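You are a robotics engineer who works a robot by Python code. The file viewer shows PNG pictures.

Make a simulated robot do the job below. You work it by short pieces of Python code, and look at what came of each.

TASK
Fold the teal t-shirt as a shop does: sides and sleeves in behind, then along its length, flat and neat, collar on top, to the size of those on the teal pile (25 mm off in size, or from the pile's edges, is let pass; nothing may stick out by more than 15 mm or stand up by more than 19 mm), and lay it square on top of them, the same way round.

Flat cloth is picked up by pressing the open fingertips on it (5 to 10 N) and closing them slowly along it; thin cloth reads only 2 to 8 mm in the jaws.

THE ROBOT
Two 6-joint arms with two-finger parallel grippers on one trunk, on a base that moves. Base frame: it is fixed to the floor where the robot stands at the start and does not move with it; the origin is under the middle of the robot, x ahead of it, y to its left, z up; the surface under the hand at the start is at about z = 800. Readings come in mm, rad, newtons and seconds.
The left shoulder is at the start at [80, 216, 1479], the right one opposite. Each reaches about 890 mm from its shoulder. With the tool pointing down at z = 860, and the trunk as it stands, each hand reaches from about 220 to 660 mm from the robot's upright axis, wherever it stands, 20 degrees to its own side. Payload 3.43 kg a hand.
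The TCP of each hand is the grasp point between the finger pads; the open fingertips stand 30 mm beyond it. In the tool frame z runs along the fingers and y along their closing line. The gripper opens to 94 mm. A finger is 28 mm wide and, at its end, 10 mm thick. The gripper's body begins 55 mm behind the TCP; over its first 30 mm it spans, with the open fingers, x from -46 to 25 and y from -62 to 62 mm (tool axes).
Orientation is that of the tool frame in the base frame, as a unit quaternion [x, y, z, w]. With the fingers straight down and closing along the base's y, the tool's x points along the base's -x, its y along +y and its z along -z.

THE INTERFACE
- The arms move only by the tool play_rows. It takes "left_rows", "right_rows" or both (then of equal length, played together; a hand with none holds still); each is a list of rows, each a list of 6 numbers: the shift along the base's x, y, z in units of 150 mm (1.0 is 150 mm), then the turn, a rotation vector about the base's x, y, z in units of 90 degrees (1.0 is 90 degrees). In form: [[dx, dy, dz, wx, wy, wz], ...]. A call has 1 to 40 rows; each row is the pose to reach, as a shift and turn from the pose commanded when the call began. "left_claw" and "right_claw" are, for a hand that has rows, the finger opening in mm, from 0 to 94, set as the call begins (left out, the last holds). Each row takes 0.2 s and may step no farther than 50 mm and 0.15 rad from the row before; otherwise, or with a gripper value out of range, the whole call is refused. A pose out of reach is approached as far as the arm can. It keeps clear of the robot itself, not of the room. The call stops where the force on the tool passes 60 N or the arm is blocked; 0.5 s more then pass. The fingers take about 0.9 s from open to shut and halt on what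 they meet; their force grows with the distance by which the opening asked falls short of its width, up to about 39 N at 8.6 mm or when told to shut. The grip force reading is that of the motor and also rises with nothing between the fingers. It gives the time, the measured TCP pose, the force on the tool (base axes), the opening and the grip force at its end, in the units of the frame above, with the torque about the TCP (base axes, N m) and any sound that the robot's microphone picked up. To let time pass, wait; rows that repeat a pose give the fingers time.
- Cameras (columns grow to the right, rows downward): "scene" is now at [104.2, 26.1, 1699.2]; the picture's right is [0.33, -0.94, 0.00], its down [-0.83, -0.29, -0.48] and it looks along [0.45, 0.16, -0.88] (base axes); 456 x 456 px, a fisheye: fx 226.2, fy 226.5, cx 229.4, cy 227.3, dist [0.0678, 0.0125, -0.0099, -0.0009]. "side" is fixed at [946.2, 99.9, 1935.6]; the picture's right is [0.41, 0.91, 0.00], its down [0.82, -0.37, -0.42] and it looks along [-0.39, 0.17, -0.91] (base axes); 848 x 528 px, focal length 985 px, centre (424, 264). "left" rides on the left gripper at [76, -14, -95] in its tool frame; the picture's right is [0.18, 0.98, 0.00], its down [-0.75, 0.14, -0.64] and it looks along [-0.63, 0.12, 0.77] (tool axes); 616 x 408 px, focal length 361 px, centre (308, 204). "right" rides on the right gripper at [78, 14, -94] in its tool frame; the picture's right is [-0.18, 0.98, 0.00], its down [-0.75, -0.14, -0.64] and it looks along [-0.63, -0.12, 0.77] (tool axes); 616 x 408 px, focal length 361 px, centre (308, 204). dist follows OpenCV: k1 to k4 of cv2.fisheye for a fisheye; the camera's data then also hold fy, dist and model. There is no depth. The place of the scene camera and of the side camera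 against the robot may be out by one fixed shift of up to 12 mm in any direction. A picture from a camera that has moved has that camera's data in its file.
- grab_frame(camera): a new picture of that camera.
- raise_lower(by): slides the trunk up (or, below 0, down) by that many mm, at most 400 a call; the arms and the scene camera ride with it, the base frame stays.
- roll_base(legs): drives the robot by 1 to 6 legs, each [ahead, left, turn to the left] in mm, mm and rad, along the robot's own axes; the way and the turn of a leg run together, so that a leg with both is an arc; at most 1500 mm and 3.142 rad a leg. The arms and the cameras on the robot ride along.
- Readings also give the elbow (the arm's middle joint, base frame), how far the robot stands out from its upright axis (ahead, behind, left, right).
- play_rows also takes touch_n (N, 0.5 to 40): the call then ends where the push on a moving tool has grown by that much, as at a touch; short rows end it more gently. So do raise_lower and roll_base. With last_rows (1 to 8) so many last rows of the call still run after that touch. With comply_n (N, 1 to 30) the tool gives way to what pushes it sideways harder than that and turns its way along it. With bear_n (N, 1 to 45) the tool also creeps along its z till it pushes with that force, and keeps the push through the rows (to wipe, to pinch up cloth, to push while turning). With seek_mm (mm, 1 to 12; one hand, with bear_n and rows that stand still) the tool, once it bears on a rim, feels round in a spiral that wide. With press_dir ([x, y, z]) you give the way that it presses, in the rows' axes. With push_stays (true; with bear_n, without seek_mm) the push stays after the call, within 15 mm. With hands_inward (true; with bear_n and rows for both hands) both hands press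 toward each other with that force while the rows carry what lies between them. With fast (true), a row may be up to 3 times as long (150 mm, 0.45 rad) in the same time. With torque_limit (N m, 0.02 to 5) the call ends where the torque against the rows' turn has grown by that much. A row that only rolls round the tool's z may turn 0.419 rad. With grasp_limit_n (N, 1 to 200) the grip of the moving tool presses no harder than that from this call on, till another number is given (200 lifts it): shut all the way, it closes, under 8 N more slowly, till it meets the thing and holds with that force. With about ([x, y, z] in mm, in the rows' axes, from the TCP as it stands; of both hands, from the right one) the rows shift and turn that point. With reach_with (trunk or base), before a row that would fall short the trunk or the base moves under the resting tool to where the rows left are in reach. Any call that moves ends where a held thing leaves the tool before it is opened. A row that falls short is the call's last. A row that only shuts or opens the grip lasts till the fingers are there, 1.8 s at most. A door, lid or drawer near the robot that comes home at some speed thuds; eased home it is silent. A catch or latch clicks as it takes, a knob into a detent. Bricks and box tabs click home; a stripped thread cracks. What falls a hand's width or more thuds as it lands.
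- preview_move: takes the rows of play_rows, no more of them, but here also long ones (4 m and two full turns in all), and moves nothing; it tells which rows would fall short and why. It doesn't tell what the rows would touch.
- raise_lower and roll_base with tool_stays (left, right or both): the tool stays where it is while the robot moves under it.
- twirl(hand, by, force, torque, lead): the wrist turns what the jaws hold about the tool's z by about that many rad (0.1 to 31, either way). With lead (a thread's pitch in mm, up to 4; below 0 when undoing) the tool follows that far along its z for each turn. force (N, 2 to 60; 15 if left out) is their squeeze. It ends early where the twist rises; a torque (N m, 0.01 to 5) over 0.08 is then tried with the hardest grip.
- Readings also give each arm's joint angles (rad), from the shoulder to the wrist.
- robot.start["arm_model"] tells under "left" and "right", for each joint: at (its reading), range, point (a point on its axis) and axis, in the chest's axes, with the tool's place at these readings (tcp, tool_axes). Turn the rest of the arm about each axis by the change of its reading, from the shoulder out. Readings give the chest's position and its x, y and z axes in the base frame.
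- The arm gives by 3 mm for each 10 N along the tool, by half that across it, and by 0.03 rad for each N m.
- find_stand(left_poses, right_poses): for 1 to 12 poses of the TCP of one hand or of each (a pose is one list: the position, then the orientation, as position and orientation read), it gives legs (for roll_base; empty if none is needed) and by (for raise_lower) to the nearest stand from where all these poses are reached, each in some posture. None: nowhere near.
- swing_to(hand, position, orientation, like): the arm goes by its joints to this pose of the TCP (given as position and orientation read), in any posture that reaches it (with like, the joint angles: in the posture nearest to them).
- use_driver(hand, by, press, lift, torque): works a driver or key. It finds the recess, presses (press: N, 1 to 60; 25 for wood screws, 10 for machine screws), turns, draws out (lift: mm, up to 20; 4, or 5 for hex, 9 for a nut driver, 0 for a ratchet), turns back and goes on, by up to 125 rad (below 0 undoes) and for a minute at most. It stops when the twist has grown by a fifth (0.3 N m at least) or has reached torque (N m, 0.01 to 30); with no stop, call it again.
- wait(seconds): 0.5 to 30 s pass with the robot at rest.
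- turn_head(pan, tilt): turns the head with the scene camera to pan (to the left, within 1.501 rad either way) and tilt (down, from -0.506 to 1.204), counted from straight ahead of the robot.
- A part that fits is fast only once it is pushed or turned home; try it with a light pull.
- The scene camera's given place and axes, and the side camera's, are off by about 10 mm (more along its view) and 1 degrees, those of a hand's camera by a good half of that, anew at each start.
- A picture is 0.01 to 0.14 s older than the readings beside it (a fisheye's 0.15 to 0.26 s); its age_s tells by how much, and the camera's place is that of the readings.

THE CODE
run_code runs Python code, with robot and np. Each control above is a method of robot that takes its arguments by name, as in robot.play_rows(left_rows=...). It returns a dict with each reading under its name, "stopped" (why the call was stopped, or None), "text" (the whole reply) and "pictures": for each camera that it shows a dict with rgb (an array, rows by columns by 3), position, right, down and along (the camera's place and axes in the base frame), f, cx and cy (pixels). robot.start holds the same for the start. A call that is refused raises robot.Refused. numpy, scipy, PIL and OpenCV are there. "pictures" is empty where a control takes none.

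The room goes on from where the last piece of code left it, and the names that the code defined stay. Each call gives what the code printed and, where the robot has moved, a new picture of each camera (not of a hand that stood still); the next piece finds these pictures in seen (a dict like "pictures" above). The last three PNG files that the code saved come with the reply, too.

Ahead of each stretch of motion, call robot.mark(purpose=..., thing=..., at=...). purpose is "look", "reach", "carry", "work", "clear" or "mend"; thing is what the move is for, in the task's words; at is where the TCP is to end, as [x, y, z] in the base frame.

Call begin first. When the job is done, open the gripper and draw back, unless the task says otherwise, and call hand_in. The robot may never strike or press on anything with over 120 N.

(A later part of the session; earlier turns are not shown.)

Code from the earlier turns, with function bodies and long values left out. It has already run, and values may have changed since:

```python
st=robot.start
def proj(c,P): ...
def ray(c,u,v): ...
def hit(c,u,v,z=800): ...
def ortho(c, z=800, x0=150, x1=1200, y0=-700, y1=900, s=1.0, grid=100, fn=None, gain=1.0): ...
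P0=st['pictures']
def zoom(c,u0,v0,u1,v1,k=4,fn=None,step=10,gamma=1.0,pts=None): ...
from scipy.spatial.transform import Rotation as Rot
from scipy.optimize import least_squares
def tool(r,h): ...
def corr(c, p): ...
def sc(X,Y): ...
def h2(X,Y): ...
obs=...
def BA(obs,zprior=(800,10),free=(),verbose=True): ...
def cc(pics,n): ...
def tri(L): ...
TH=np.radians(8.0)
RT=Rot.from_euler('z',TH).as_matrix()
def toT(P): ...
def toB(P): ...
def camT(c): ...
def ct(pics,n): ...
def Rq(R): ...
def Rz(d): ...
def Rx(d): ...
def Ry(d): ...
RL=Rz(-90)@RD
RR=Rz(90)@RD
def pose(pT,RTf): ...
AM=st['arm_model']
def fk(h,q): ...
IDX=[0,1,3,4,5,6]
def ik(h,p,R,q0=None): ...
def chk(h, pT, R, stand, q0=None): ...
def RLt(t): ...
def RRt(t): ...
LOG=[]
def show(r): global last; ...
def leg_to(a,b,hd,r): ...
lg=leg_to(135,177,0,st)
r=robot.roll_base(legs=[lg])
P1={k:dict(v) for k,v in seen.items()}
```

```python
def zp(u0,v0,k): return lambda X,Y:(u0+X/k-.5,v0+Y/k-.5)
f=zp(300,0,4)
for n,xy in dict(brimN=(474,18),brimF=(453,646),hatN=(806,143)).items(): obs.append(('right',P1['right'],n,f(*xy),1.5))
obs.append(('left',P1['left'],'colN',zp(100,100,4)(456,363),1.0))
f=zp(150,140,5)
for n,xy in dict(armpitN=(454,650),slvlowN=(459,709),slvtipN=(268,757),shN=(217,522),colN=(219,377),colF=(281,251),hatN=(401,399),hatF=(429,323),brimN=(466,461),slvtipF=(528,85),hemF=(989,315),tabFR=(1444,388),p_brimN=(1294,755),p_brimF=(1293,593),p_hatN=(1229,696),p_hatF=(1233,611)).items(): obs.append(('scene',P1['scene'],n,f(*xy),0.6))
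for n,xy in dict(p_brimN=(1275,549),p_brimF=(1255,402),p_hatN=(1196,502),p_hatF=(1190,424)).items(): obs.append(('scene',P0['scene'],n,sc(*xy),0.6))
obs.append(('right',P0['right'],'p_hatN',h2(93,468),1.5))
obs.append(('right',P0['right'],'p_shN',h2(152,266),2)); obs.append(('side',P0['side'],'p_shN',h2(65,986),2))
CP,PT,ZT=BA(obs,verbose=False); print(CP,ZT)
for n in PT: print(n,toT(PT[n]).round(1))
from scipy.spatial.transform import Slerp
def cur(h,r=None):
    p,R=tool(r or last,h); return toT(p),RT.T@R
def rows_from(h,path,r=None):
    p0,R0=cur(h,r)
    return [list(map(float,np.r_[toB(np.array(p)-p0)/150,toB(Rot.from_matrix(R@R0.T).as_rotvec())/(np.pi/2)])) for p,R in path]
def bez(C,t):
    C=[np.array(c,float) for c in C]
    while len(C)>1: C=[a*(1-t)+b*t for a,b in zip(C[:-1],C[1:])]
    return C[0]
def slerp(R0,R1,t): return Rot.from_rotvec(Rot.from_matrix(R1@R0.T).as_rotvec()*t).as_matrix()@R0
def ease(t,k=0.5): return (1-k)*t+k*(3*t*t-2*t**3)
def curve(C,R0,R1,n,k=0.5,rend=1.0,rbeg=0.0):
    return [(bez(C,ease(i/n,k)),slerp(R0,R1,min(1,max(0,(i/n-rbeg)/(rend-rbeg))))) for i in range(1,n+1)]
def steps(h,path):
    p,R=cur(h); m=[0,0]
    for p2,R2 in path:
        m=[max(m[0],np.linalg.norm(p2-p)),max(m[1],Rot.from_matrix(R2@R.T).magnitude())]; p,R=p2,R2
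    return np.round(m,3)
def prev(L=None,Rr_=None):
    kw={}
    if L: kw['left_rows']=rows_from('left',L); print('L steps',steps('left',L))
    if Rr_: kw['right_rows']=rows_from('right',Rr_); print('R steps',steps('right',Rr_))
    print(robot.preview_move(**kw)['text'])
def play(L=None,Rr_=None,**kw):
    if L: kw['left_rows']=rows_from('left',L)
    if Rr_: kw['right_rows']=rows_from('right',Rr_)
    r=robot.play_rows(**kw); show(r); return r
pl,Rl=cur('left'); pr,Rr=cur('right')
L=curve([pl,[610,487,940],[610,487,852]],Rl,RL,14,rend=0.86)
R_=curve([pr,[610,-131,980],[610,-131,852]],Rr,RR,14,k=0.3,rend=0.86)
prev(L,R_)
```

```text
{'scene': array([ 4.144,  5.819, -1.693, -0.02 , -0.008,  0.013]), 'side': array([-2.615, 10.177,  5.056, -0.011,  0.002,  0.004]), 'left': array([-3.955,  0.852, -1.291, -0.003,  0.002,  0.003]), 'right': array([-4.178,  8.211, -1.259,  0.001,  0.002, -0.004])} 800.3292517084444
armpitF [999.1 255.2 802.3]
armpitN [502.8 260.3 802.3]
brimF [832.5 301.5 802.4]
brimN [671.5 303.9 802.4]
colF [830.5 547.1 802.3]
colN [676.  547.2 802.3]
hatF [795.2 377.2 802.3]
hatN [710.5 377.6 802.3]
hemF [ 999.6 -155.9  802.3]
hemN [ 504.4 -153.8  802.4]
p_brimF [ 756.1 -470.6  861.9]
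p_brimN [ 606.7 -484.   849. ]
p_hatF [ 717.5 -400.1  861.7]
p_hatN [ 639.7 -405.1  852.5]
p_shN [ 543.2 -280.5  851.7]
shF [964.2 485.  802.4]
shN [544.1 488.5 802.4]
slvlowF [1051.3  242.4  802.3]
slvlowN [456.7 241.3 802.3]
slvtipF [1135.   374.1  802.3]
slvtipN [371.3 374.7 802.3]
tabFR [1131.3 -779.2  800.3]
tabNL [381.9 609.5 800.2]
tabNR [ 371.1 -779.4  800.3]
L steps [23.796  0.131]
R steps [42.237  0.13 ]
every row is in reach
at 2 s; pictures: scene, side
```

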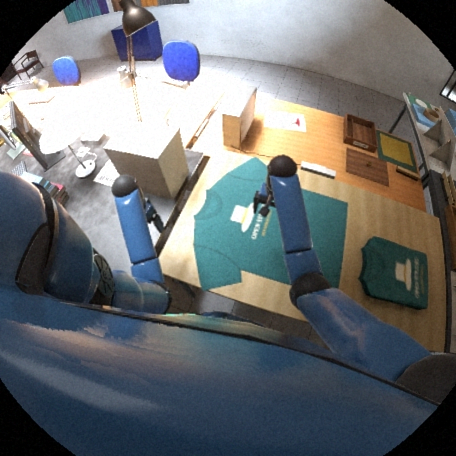

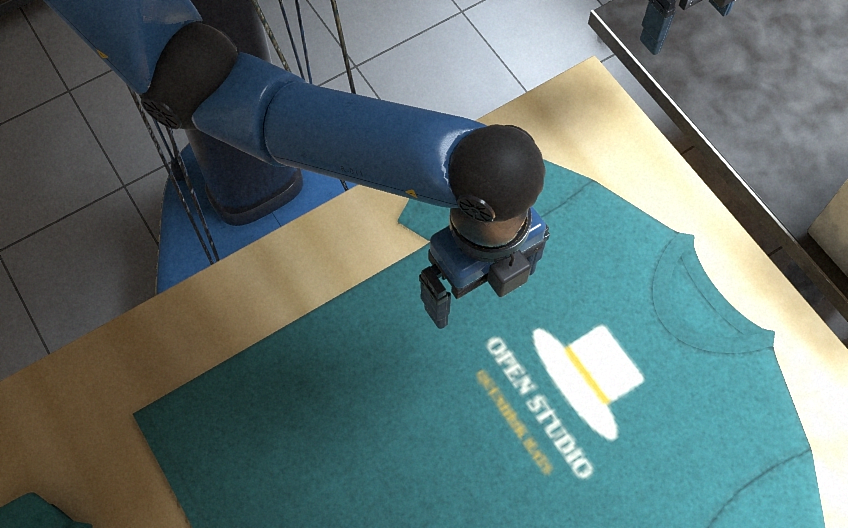

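```python
L=curve([pl,[612,488,940],[612,488,845]],Rl,RL,14,rend=0.86)
R_=curve([pr,[612,-132,980],[612,-132,845]],Rr,RR,14,k=0.3,rend=0.86)
robot.mark(purpose='reach',thing='teal t-shirt, near fold line',at=list(toB([612,488,832])))
r=play(L,R_,left_claw=46,right_claw=46)
```

```text
t 5.7 stopped None
left T [610.4 485.  846.4] zax [-0. -0. -1.] F [ 0.6  0.2 -0.3] gap 45.8 grip 0.0 q [0.216, 0.164, 0.0, 1.285, 0.002, -1.449, -1.792]
right T [ 610.5 -133.9  845.5] zax [-0. -0. -1.] F [-0.2 -0.4 -1.4] gap 45.6 grip 0.0 q [0.248, 0.171, 0.0, 1.271, -0.005, -1.445, -1.819]
base T [135.3 181.5] head 0.08 chest z 1478.8
at 6 s; pictures: scene, right, left, side
```

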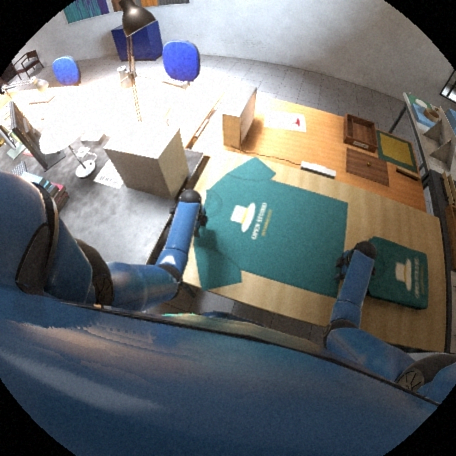

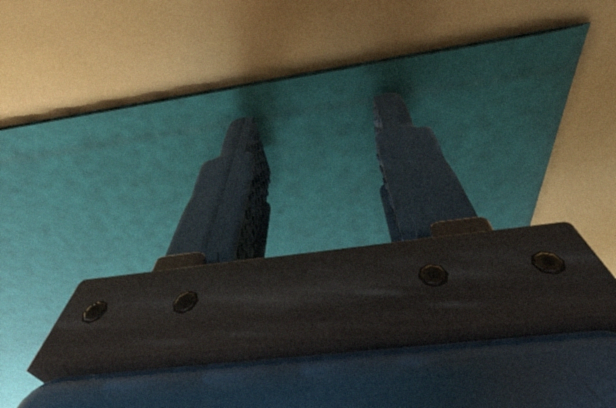

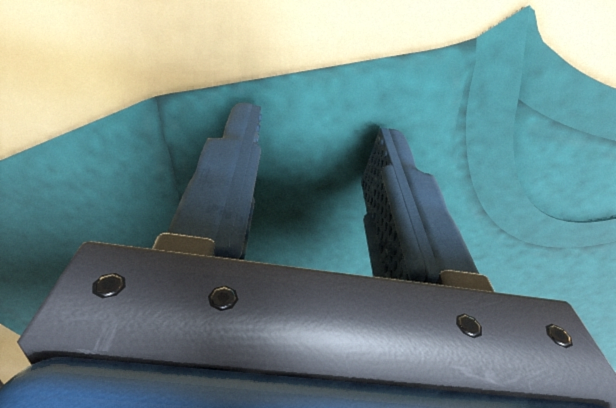

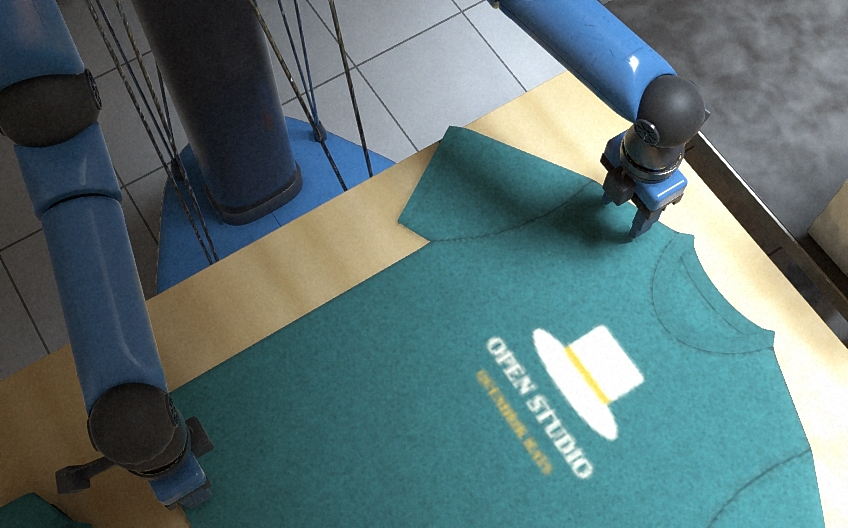

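```python
P2={k:dict(v) for k,v in seen.items()}
print(hit(ct(P2,'right'),589,22,802),hit(ct(P2,'right'),0,129,802),hit(ct(P2,'left'),155,97,802),hit(ct(P2,'left'),530,5,802))
pl,Rl=cur('left'); pr,Rr=cur('right')
L=[(np.array([612,487,z]),RL) for z in (840,836,835,835,835,835)]
R_=[(np.array([612,-133,z]),RR) for z in (840,836,835,835,835,835)]
r=play(L,R_,bear_n=7); print(r['text'])
```

```text
[ 505.361 -155.733  802.   ] [ 747.875 -155.304  802.   ] [543.457 489.573 802.   ] [674.889 547.93  802.   ]
t 7.1 stopped None
left T [612.3 487.9 832. ] zax [ 0.01 -0.   -1.  ] F [0.1 0.4 8.4] gap 45.8 grip 0.0 q [0.223, 0.183, 0.0, 1.21, 0.003, -1.389, -1.794]
right T [ 612.4 -133.9  832.7] zax [ 0.01  0.01 -1.  ] F [1.2 1.5 7.1] gap 45.4 grip 0.1 q [0.251, 0.188, 0.0, 1.204, 0.007, -1.391, -1.824]
base T [135.4 181.5] head 0.08 chest z 1478.7
time: 7.1
left_position: [538.4, 568.4, 832.0]
left_orientation: [0.655, 0.756, 0.001, 0.003]
left_ft_force: [0.0, 0.4, 8.4]
left_mean force: [0.05, 0.41, 8.98]
left_ft_torque: [-0.1, 0.2, 0.06]
left_finger_gap: 45.8
left_grasp_force: 0.0
left_joint angles: [0.223, 0.183, 0.0, 1.21, 0.003, -1.389, -1.794]
left_elbow: [252.0, 460.0, 1129.0]
right_position: [625.1, -47.4, 832.7]
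right_orientation: [0.755, -0.655, 0.0, -0.004]
right_ft_force: [1.0, 1.7, 7.1]
right_mean force: [0.64, 1.92, 8.91]
right_ft_torque: [-0.34, -0.04, -0.15]
right_finger_gap: 45.4
right_grasp_force: 0.1
right_joint angles: [0.251, 0.188, 0.0, 1.204, 0.007, -1.391, -1.824]
right_elbow: [320.9, -15.0, 1130.0]
left joints allow a turn about the tool's z of: [1.222, -4.712]
right joints allow a turn about the tool's z of: [4.712, -1.047]
trunk travel left (down, up): [-810.0, 30.0]
robot x, y, heading: [108.8, 198.6, 0.141]
stands out: [530.0, 410.0, 410.0, 420.0]
chest position: [106.3, 198.3, 1478.7]
chest axes: [[0.99, 0.1412, 0.0012], [-0.1412, 0.99, 0.0001], [-0.0012, -0.0003, 1.0]]
head pan, tilt: [0.339, 1.07]
at 7 s; pictures: scene, right, left, side
```

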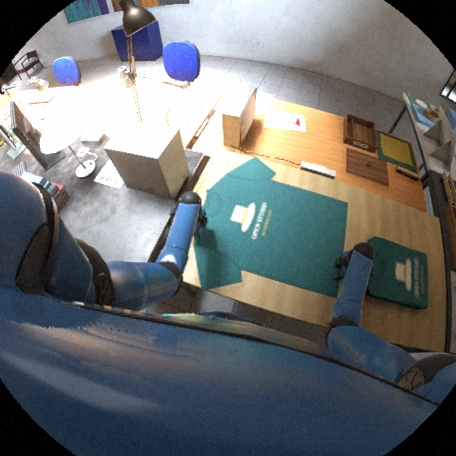

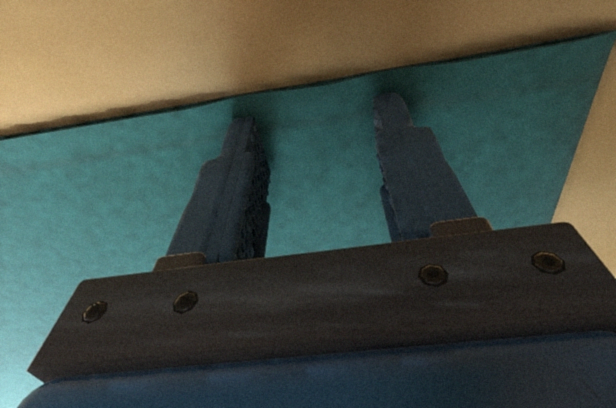

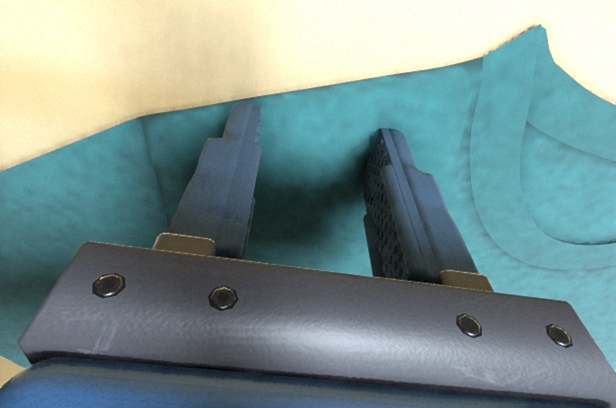

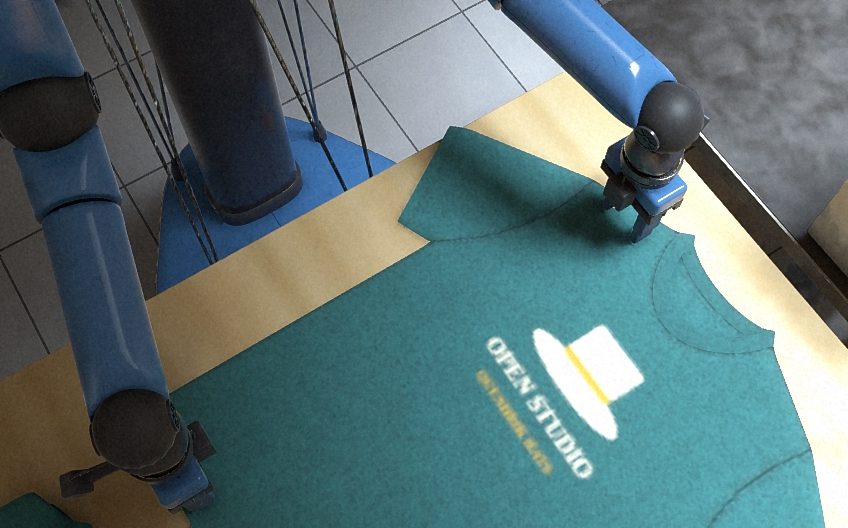

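```python
Z=[[0.]*6]
r=robot.play_rows(left_rows=Z*8,right_rows=Z*8,left_claw=0,right_claw=0,bear_n=7,grasp_limit_n=25); show(r)
```

```text
t 10.7 stopped None
left T [612.3 488.  832.2] zax [ 0. -0. -1.] F [0.3 0.6 6.6] gap 3.8 grip 24.5 q [0.222, 0.183, 0.0, 1.211, 0.003, -1.391, -1.791]
right T [ 612.6 -133.6  832.8] zax [ 0.01  0.   -1.  ] F [-0.3  0.7  7.3] gap 4.6 grip 24.8 q [0.25, 0.185, 0.0, 1.208, 0.003, -1.388, -1.817]
base T [135.4 181.5] head 0.08 chest z 1478.8
at 11 s; pictures: scene, right, left, side
```

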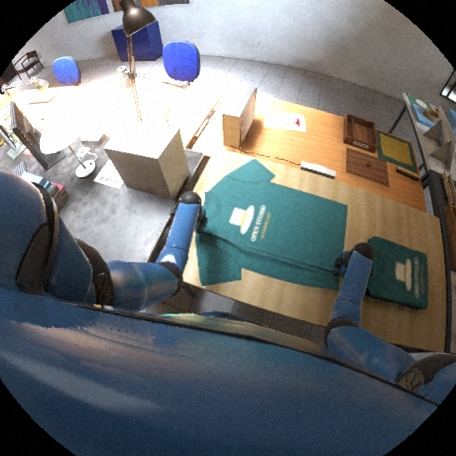

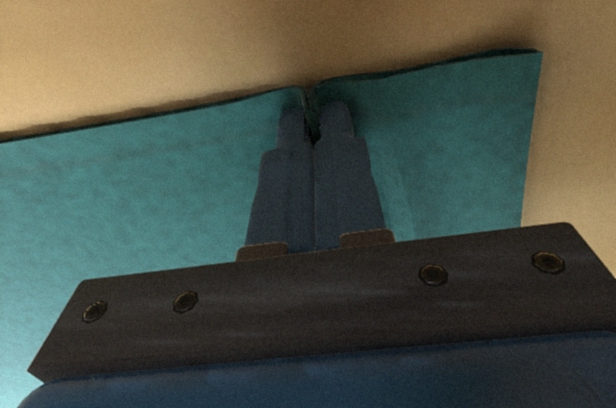

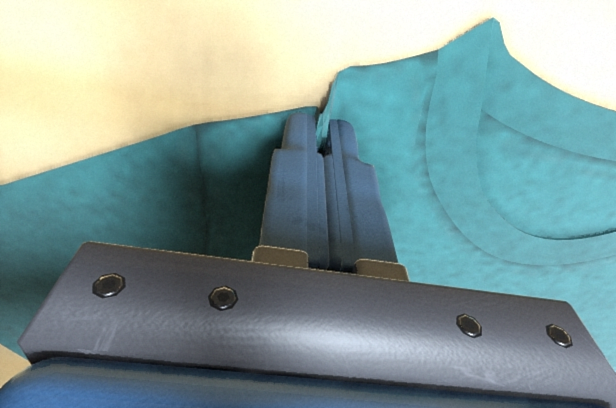

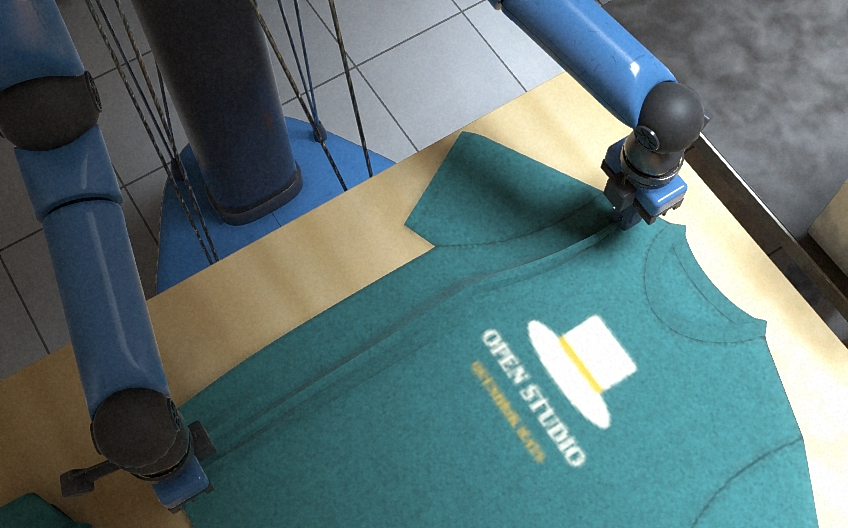

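```python
def tipP(a,b,z,R): return (np.array([a,b,z],float)-30*R[:,2],R)
def two(azt,bl,br):
    return [tipP(a,bl,z,RLt(t)) for a,z,t in azt],[tipP(a,br,z,RRt(t)) for a,z,t in azt]
n=14
azt=[]
for i in range(1,n+1):
    s=ease(i/n,0.7); a,z=bez([[612.4,802],[615,930],[725,1060]],s); azt.append((a,z,20*s))
L,R_=two(azt,488.5,-134.5)
print(steps('left',L),steps('right',R_))
for (p,R) in L[::3]+L[-1:]: print(chk('left',p,R,(135,181,1479))[2].min().round(2),end=' ')
robot.mark(purpose='work',thing='teal t-shirt, fold near side and sleeve behind',at=list(toB(L[-1][0])))
r=play(L,R_,grasp_limit_n=200)
```

```text
[26.844  0.033] [26.844  0.033]
0.59 0.49 0.37 0.28 0.24 0.23 t 14.6 stopped None
left T [ 714.8  488.6 1085.4] zax [ 0.34  0.   -0.94] F [-1.  -0.2 -0.2] gap 3.4 grip 39.1 q [0.206, 0.318, 0.0, 1.796, 0.07, -1.77, -1.752]
right T [ 714.5 -134.5 1084.9] zax [ 0.34  0.   -0.94] F [ 0.2  0.1 -0.8] gap 4.0 grip 39.2 q [0.232, 0.325, 0.0, 1.785, 0.08, -1.777, -1.77]
base T [135.4 181.5] head 0.08 chest z 1478.8
at 15 s; pictures: scene, right, left, side
```

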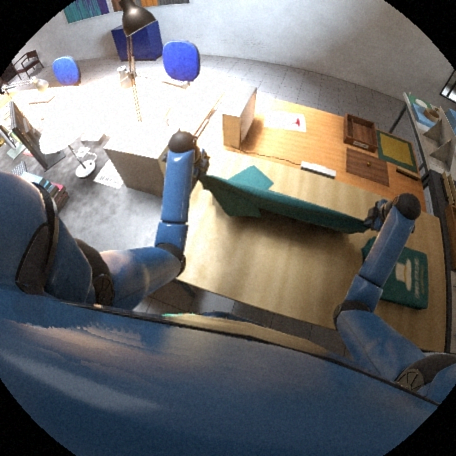

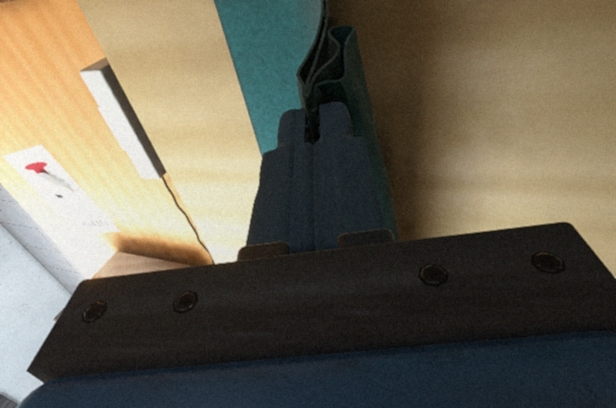

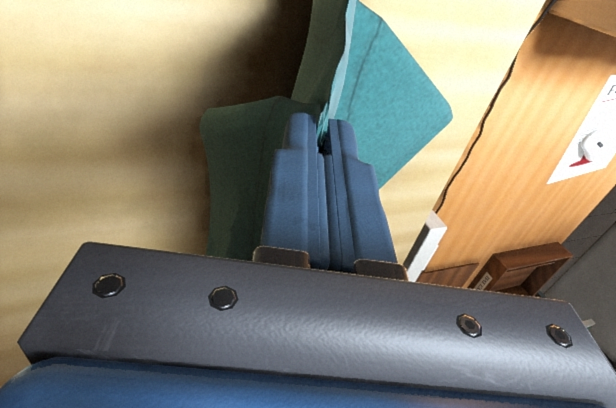

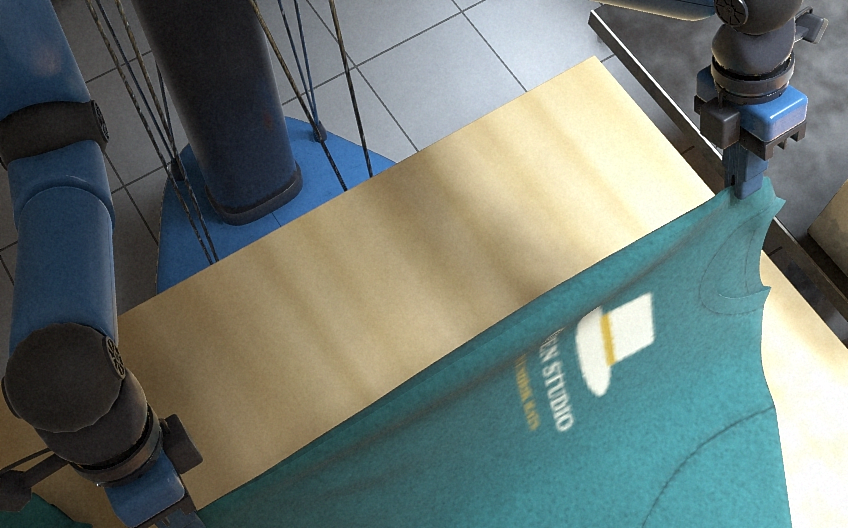

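```python
P3={k:dict(v) for k,v in seen.items()}
zoom(P3['scene'],170,130,430,270,6,'z1.png',gamma=0.6)
zoom(P3['left'],150,0,480,270,4,'z2.png',gamma=0.6)
zoom(P3['right'],180,0,450,260,4,'z3.png',gamma=0.5)
```

```text
at 15 s; pictures: z1.png, z2.png, z3.png
```

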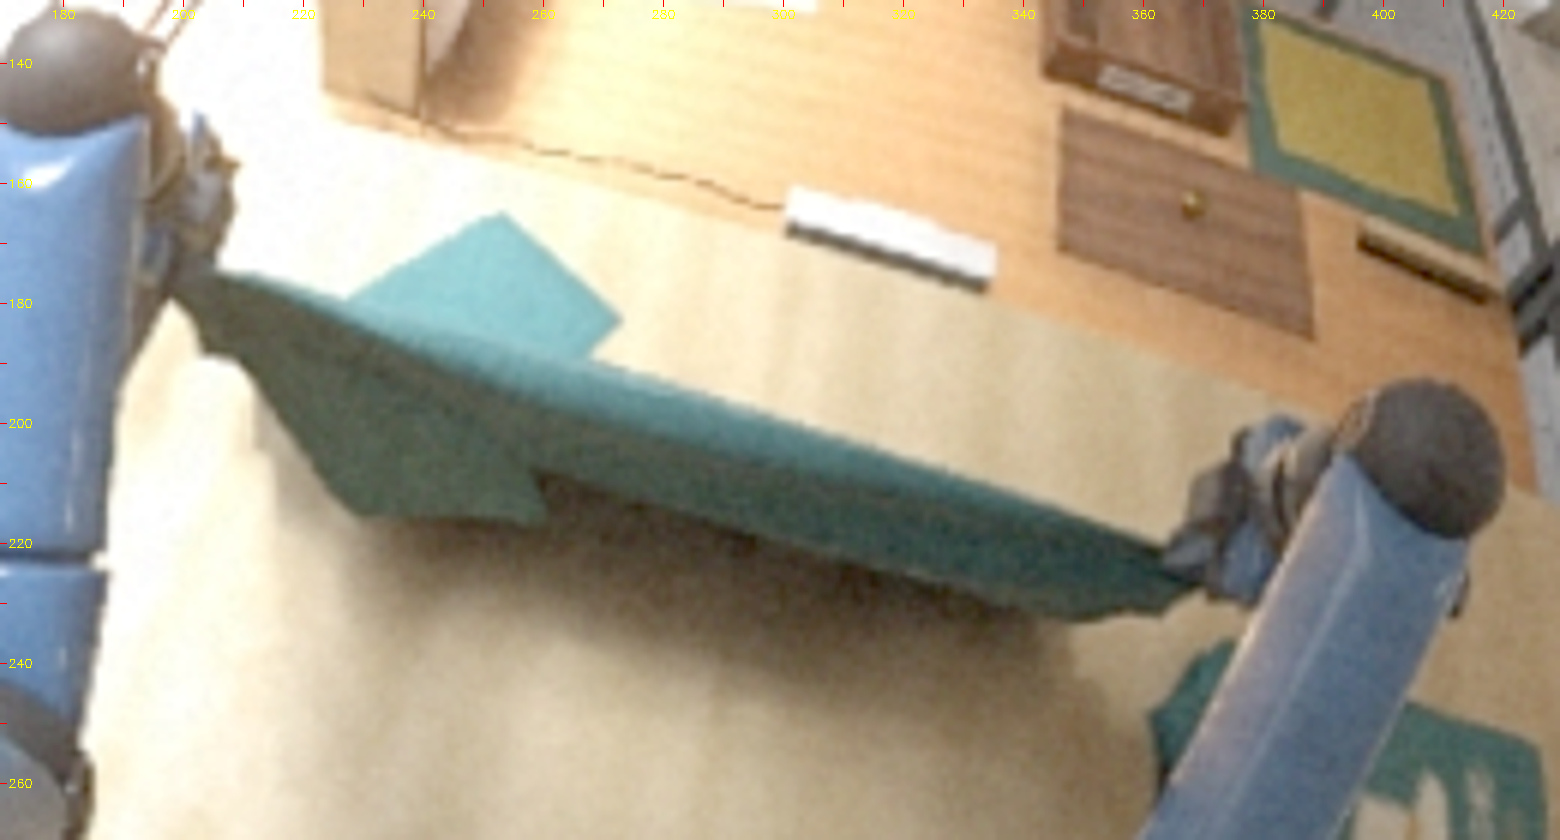

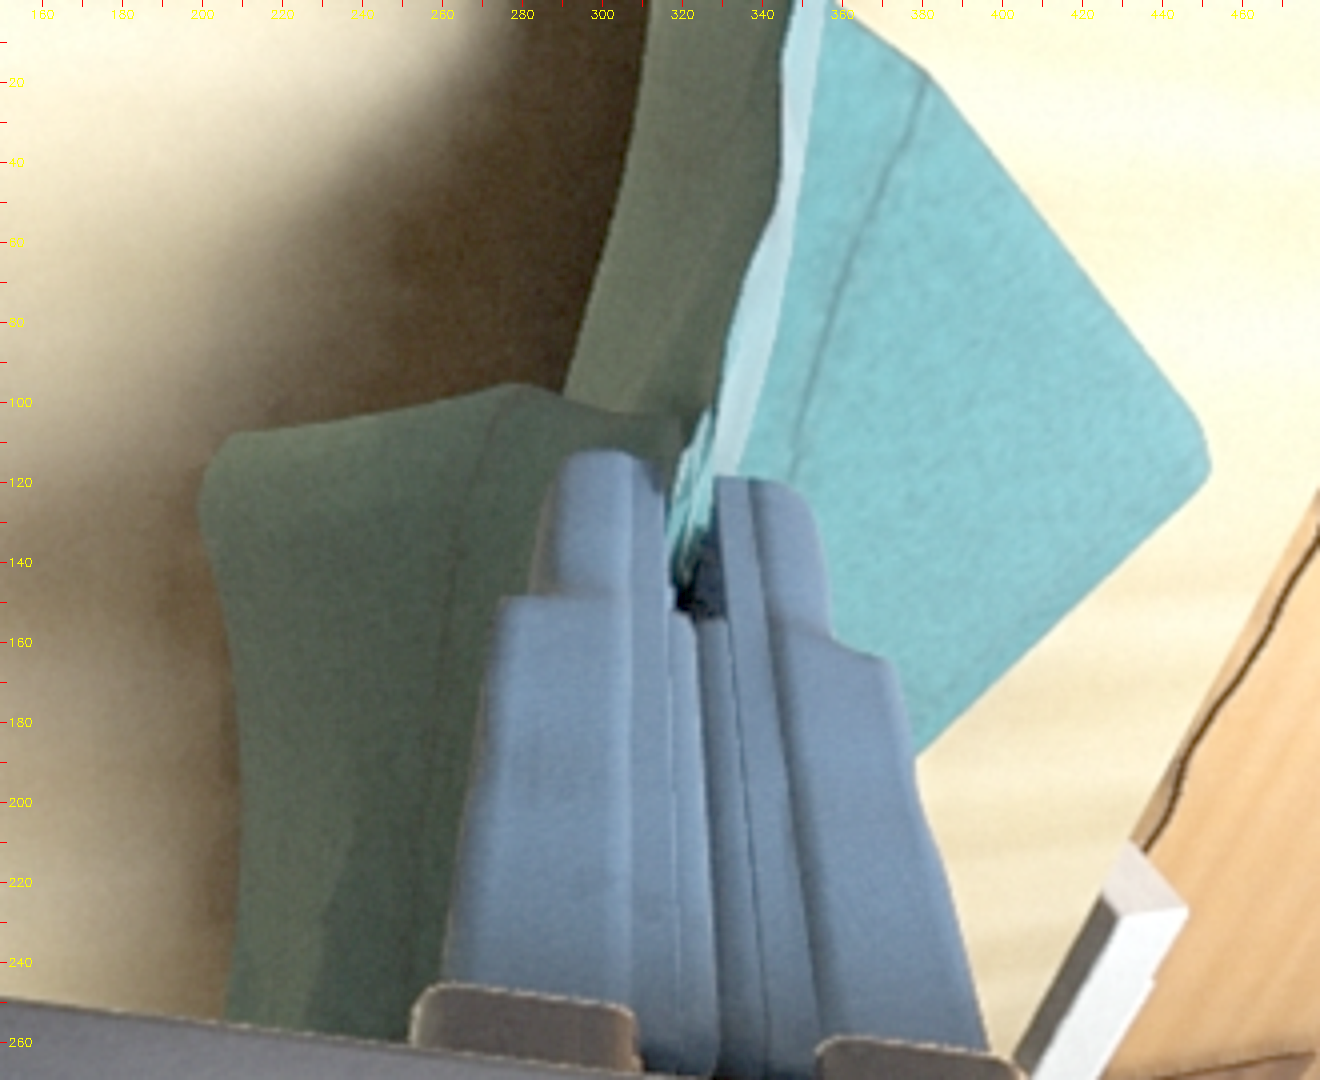

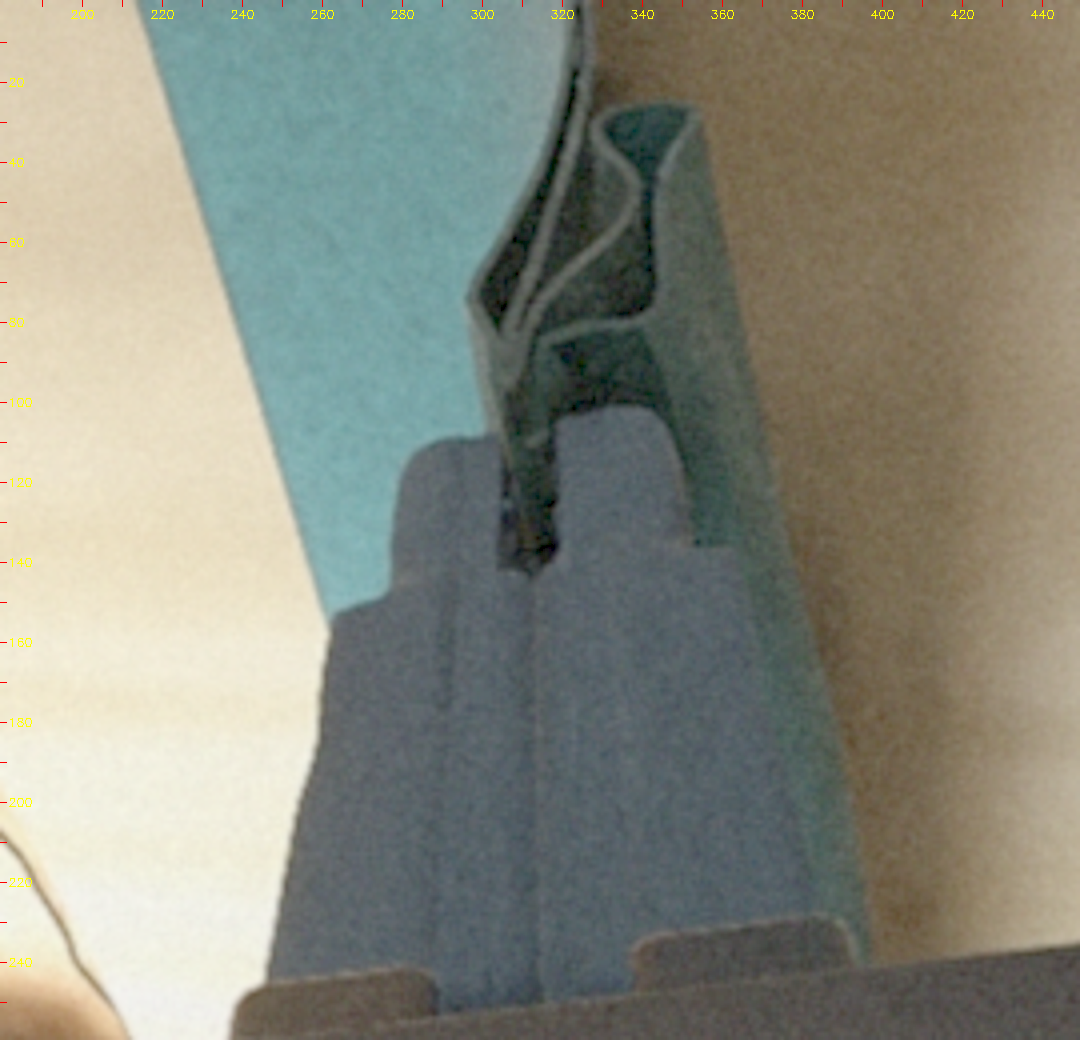

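```python
s=ct(P3,'scene'); l=ct(P3,'left'); rr=ct(P3,'right'); sd=ct(P3,'side')
fs=zp(170,130,6); fl=zp(150,0,4)
for xy in [(205,480),(225,440),(215,560)]:
    print('tip',tri([(s,fs(358,515)),(l,fl(*xy))]))
print('shoulder',tri([(s,fs(203,350)),(l,fl(515,383))]))
print('far tip',hit(s,*fs(502,211),803),hit(l,*fl(1210,460),803))
def onplane(c,uv,ax,val):
    d=ray(c,*uv); return c['position']+d*(val-c['position'][ax])/d[ax]
for xy in [(545,523),(535,470),(800,545),(1070,622)]: print([onplane(s,fs(*xy),0,a).round() for a in (700,720)])
print('hem corner',onplane(rr,zp(180,0,4)(650,105),1,-150))
```

```text
tip (array([710.914, 380.452, 835.072]), [array([-0.2,  0.2]), array([1.3, 0.9])])
tip (array([718.266, 383.627, 820.767]), [array([-0.3,  0.3]), array([1.7, 1.2])])
tip (array([705.346, 374.086, 856.002]), [array([ 0.7, -0.8]), array([-4.1, -2.5])])
shoulder (array([722.952, 484.91 , 989.238]), [array([ 1.1, -1.7]), array([-13.1,  -7.5])])
far tip [1069.291  367.865  803.   ] [1064.289  371.801  803.   ]
[array([700., 243., 919.]), array([720., 244., 886.])]
[array([700., 256., 978.]), array([720., 258., 947.])]
[array([700.,  83., 981.]), array([720.,  78., 950.])]
[array([700., -96., 987.]), array([ 720., -108.,  957.])]
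hem corner [ 738.181 -150.     961.21 ]
at 15 s; pictures: none, as the robot has not moved
```

```python
def resample(P,n,k=0.5):
    P=np.array(P,float); d=np.r_[0,np.cumsum(np.linalg.norm(np.diff(P[:,:2],axis=0),axis=1))]
    s=np.array([ease(i/n,k) for i in range(1,n+1)])*d[-1]
    return np.stack([np.interp(s,d,P[:,j]) for j in range(P.shape[1])],1)
azt=resample([[725,1060,20],[712,1033,21],[600,932,30],[490,835,38],[462,820,38]],20,0.5)
L,R_=two(azt,489.5,-135.5)
print(steps('left',L),steps('right',R_))
for (p,R) in L[::3]+L[-1:]: print(chk('left',p,R,(135,181,1479))[2].min().round(2),end=' ')
for (p,R) in R_[::3]+R_[-1:]: print(chk('right',p,R,(135,181,1479),last['right_joint angles'])[2].min().round(2),end=' ')
t=robot.preview_move(left_rows=rows_from('left',L),right_rows=rows_from('right',R_))['text']; print(t)
if 'every row' in t:
    robot.mark(purpose='work',thing='teal t-shirt, fold near side and sleeve behind',at=list(toB(L[-1][0])))
    r=play(L,R_)
```

```text
[23.089  0.023] [23.089  0.023]
0.26 0.37 0.53 0.62 0.66 0.68 0.42 0.36 0.26 0.37 0.53 0.63 0.66 0.64 0.38 0.32 left hand would fall short: row 14, 15, 16, 17, 18, 19, 20 (row 14: the arm would meet the robot's body; short by 12.0 mm and 0.017 rad; no clear posture reaches the last pose from here; it does with the base 100.0 mm ahead and 0.0 to the left; it does with the tool turned by [-0.07, 0.524, 0.0] rad about the base axes; with reach_with the robot looks for a place from which the rows are in reach)
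right hand would fall short: row 14, 15, 16, 17, 18, 19, 20 (row 14: the arm would meet the robot's body; short by 19.0 mm and 0.017 rad; no clear posture reaches the last pose from here; it does with the base 100.0 mm ahead and 0.0 to the left; it does with the tool turned by [-0.401, -0.052, -0.314] rad about the base axes; with reach_with the robot looks for a place from which the rows are in reach)
at 15 s; pictures: scene, side
```

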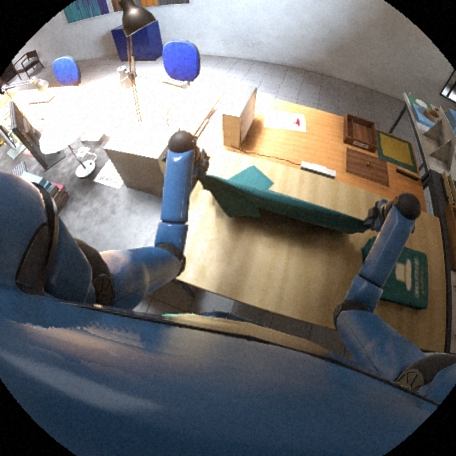

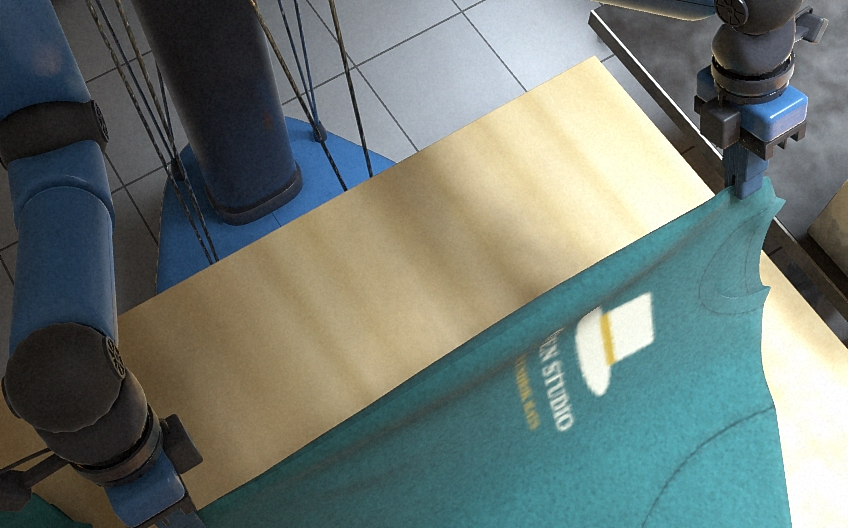

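```python
def probe(a,z,t,bl=489.5,br=-135.5):
    L,R_=two([(a,z,t)],bl,br)
    tx=robot.preview_move(left_rows=rows_from('left',L),right_rows=rows_from('right',R_))['text']
    b=last['robot x, y, heading']; s_=list(toT([b[0],b[1],0])[:2])+[last['chest position'][2]]
    q,e,mg,P=chk('left',*L[0],s_)
    import re
    print((a,z,t),q.round(2),'elb',(P[3]-s_).round(),'OK' if 'every' in tx else re.findall(r'\(row \d+: ([^;]*;[^;]*)',tx))
for a,z,t in [(462,820,0),(462,820,8),(462,820,15),(462,820,22),(490,820,15),(490,820,22),(520,820,30),(520,820,22),(480,1050,10),(480,1050,20),(510,1050,10),(510,1050,20),(540,1050,10),(540,1050,20),(540,1050,30),(720,803,0),(740,803,0),(760,803,0),(780,803,0)]: probe(a,z,t)
```

```text
(462, 820, 0) [ 0.36 -0.24  0.    1.73 -0.   -1.49 -1.93] elb [  33.  198. -361.] OK
(462, 820, 8) [ 0.41 -0.32  0.    1.78  0.06 -1.34 -1.99] elb [   8.  184. -355.] OK
(462, 820, 15) [ 0.46 -0.38  0.    1.81  0.12 -1.19 -2.06] elb [ -11.  170. -350.] ["the arm would meet the robot's body; short by 12.0 mm and 0.0 rad", "the arm would meet the robot's body; short by 22.0 mm and 0.0 rad"]
(462, 820, 22) [ 0.53 -0.44  0.    1.82  0.22 -1.05 -2.18] elb [ -25.  155. -343.] ["the arm would meet the robot's body; short by 50.0 mm and 0.0 rad", "the arm would meet the robot's body; short by 58.0 mm and 0.0 rad"]
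(490, 820, 15) [ 0.41 -0.32  0.    1.76  0.11 -1.21 -2.01] elb [   9.  185. -356.] OK
(490, 820, 22) [ 0.46 -0.37  0.    1.78  0.19 -1.06 -2.1 ] elb [  -8.  172. -351.] ["the arm would meet the robot's body; short by 7.0 mm and 0.0 rad", "the arm would meet the robot's body; short by 18.0 mm and 0.0 rad"]
(520, 820, 30) [ 0.46 -0.36  0.    1.72  0.29 -0.9  -2.16] elb [  -4.  174. -352.] ["the arm would meet the robot's body; short by 11.0 mm and 0.0 rad"]
(520, 820, 22) [ 0.4  -0.3   0.    1.72  0.17 -1.07 -2.03] elb [  13.  187. -357.] OK
(480, 1050, 10) [ 0.39 -0.19  0.    2.42  0.08 -2.07 -1.92] elb [  51.  204. -363.] ['joint 5 at its end (1 is at the shoulder); short by 60.0 mm and 0.052 rad', 'joint 5 at its end (1 is at the shoulder); short by 71.0 mm and 0.052 rad']
(480, 1050, 20) [ 0.46 -0.32  0.    2.48  0.16 -1.85 -1.97] elb [  11.  181. -356.] OK
(510, 1050, 10) [ 0.35 -0.11  0.    2.34  0.07 -2.07 -1.88] elb [  77.  215. -364.] ['joint 5 at its end (1 is at the shoulder); short by 53.0 mm and 0.052 rad', 'joint 5 at its end (1 is at the shoulder); short by 53.0 mm and 0.052 rad']
(510, 1050, 20) [ 0.41 -0.23  0.    2.42  0.14 -1.86 -1.92] elb [  36.  197. -361.] OK
(540, 1050, 10) [ 0.31 -0.03  0.    2.26  0.06 -2.06 -1.85] elb [ 104.  223. -363.] ['joint 5 at its end (1 is at the shoulder); short by 34.0 mm and 0.035 rad', 'joint 5 at its end (1 is at the shoulder); short by 34.0 mm and 0.035 rad']
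(540, 1050, 20) [ 0.36 -0.15  0.    2.35  0.13 -1.86 -1.88] elb [  63.  209. -364.] OK
(540, 1050, 30) [ 0.42 -0.28  0.    2.39  0.21 -1.63 -1.93] elb [  22.  190. -358.] OK
(720, 803, 0) [ 0.18  0.62  0.    0.51  0.   -1.13 -1.75] elb [ 317.  259. -273.] OK
(740, 803, 0) [ 0.17  0.77  0.    0.22  0.   -0.97 -1.75] elb [ 355.  264. -233.] ['the arm is stretched; short by 8.0 mm and 0.017 rad', 'the arm is stretched; short by 10.0 mm and 0.017 rad']
(760, 803, 0) [ 0.17  0.79  0.    0.22  0.   -0.95 -1.74] elb [ 358.  263. -230.] ['the arm is stretched; short by 24.0 mm and 0.035 rad', 'the arm is stretched; short by 25.0 mm and 0.035 rad']
(780, 803, 0) [ 0.16  0.8   0.    0.22  0.   -0.92 -1.73] elb [ 361.  262. -227.] ['the arm is stretched; short by 39.0 mm and 0.052 rad', 'the arm is stretched; short by 40.0 mm and 0.052 rad']
at 15 s; pictures: scene, side
```

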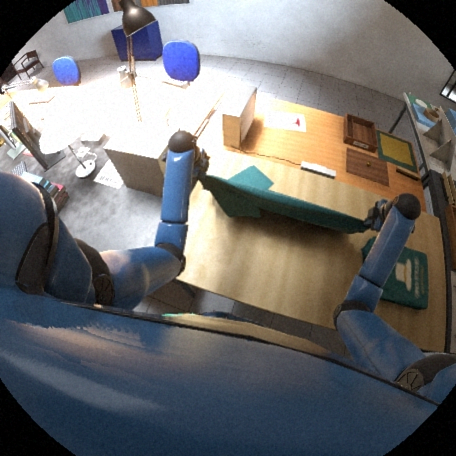

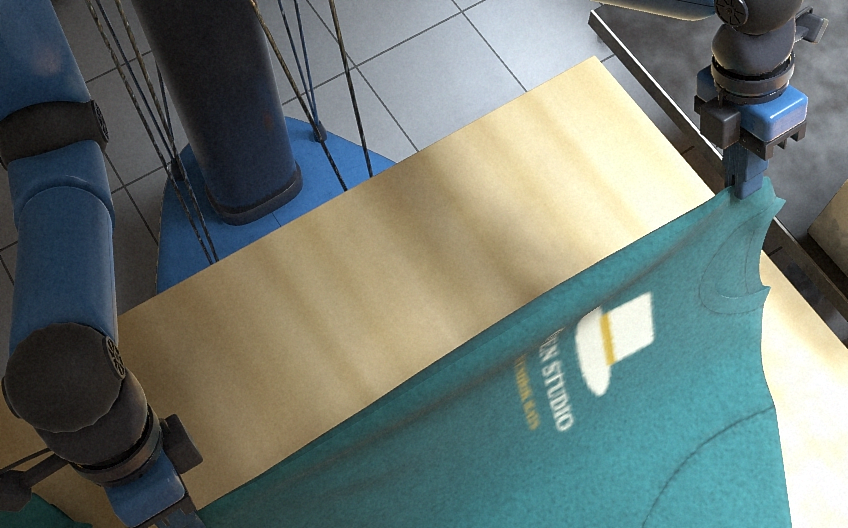

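```python
azt=resample([[725,1060,20],[712,1033,20],[600,930,18],[492,830,11],[467,815,7]],20,0.5)
L,R_=two(azt,489.5,-135.5)
t=robot.preview_move(left_rows=rows_from('left',L),right_rows=rows_from('right',R_))['text']; print(t)
if 'every row' in t:
    robot.mark(purpose='work',thing='teal t-shirt, fold near side and sleeve behind',at=list(toB(L[-1][0])))
    r=play(L,R_)
```

```text
every row is in reach
t 19.7 stopped None
left T [462.6 489.6 844.9] zax [ 0.12 -0.01 -0.99] F [0.1 0.3 0.4] gap 3.4 grip 38.8 q [0.393, -0.291, 0.0, 1.751, 0.052, -1.349, -1.974]
right T [ 462.3 -135.2  845.7] zax [ 0.12 -0.   -0.99] F [-0.   0.4 -0.1] gap 4.0 grip 39.0 q [0.431, -0.288, 0.0, 1.749, 0.052, -1.349, -2.011]
base T [135.3 181.5] head 0.08 chest z 1478.8
at 20 s; pictures: scene, right, left, side
```

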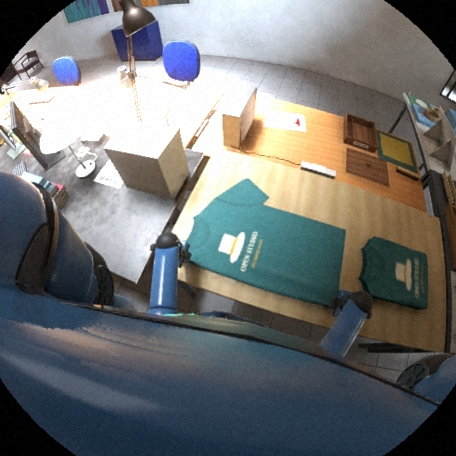

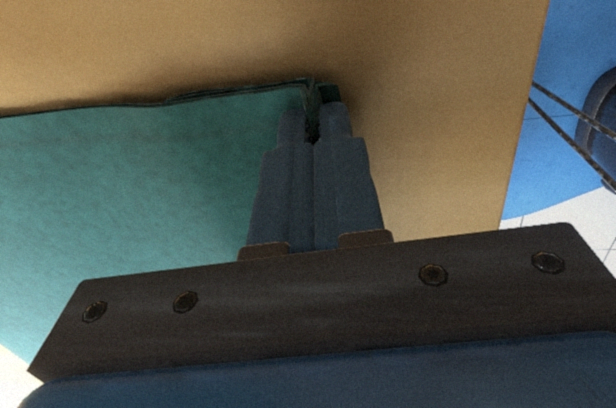

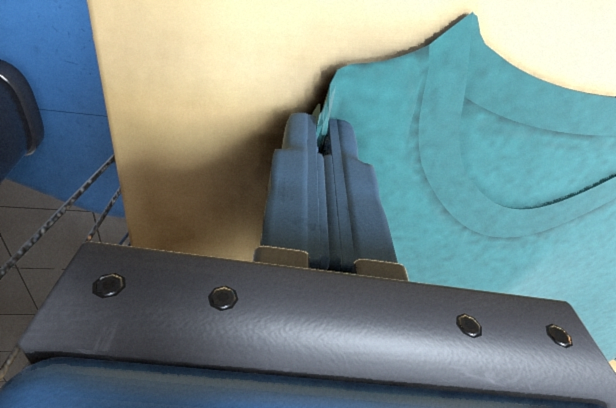

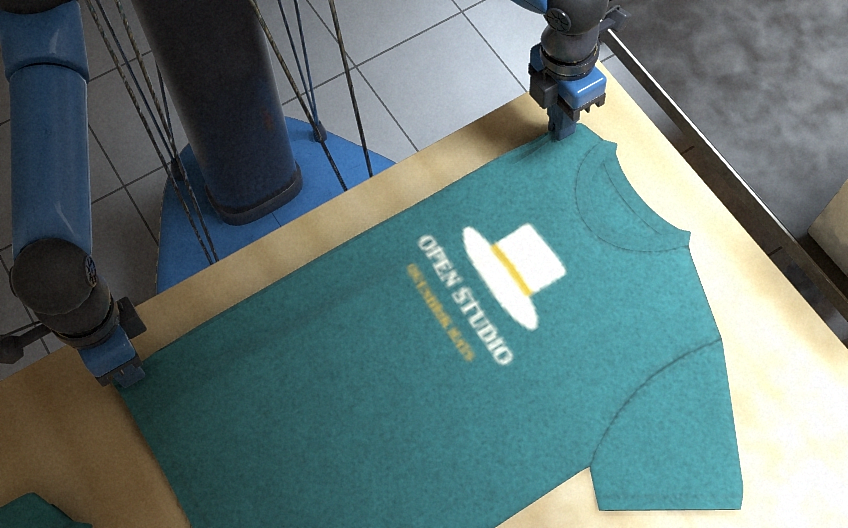

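```python
azt=[(466,815,7),(465,816,7),(463,816,6),(457,817,4),(450,821,2),(447,833,1),(452,850,0),(465,865,0)]
L,R_=two(azt,489.5,-135.5)
t=robot.preview_move(left_rows=rows_from('left',L),right_rows=rows_from('right',R_))['text']; print(t)
if 'every row' in t:
    robot.mark(purpose='clear',thing='teal t-shirt',at=list(toB(L[-1][0])))
    r=play(L,R_,left_claw=28,right_claw=28)
    P4={k:dict(v) for k,v in seen.items()} 
```

```text
every row is in reach
t 22.2 stopped None
left T [465.7 489.5 895.3] zax [ 0.  0. -1.] F [-0.9  0.2  0.1] gap 28.5 grip 0.1 q [0.349, -0.246, 0.0, 1.878, -0.002, -1.628, -1.923]
right T [ 466.3 -135.8  894.4] zax [-0.01  0.   -1.  ] F [-1.9  0.4 -2.1] gap 28.1 grip 0.0 q [0.391, -0.232, 0.0, 1.864, 0.002, -1.635, -1.962]
base T [135.4 181.5] head 0.08 chest z 1478.7
at 22 s; pictures: scene, right, left, side
```

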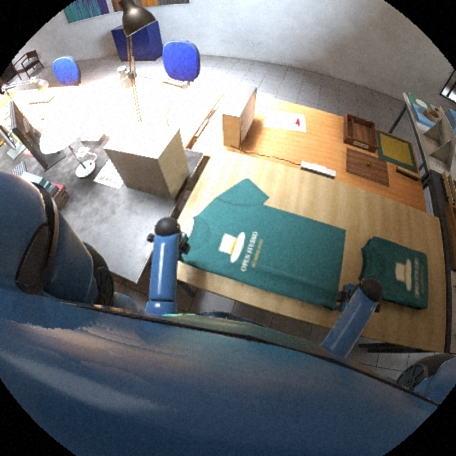

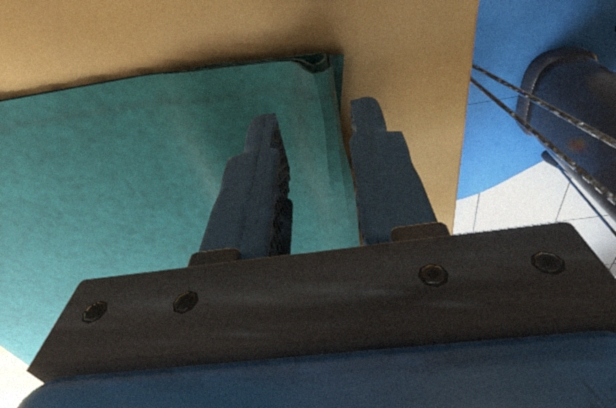

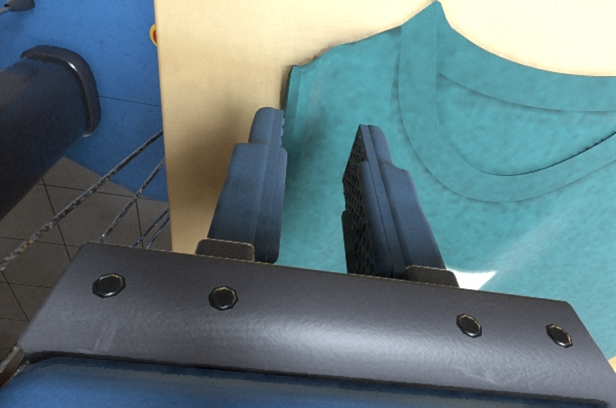

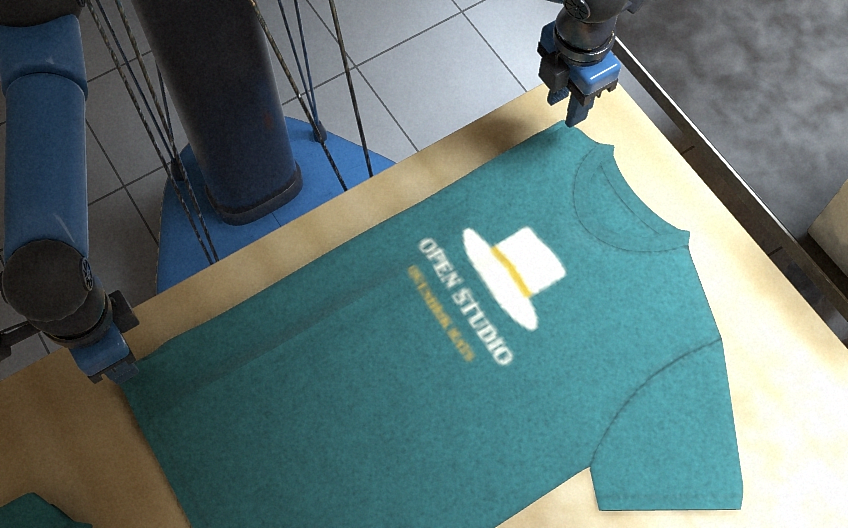

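```python
P4={k:dict(v) for k,v in seen.items()} 
ortho(ct(P4,'side'),z=805,x0=350,x1=1000,y0=-350,y1=650,s=1.5,grid=50,fn='z1.png');
ortho(ct(P4,'scene'),z=805,x0=350,x1=1000,y0=-350,y1=650,s=1.5,grid=50,fn='z2.png');
```

```text
at 22 s; pictures: z1.png, z2.png
```

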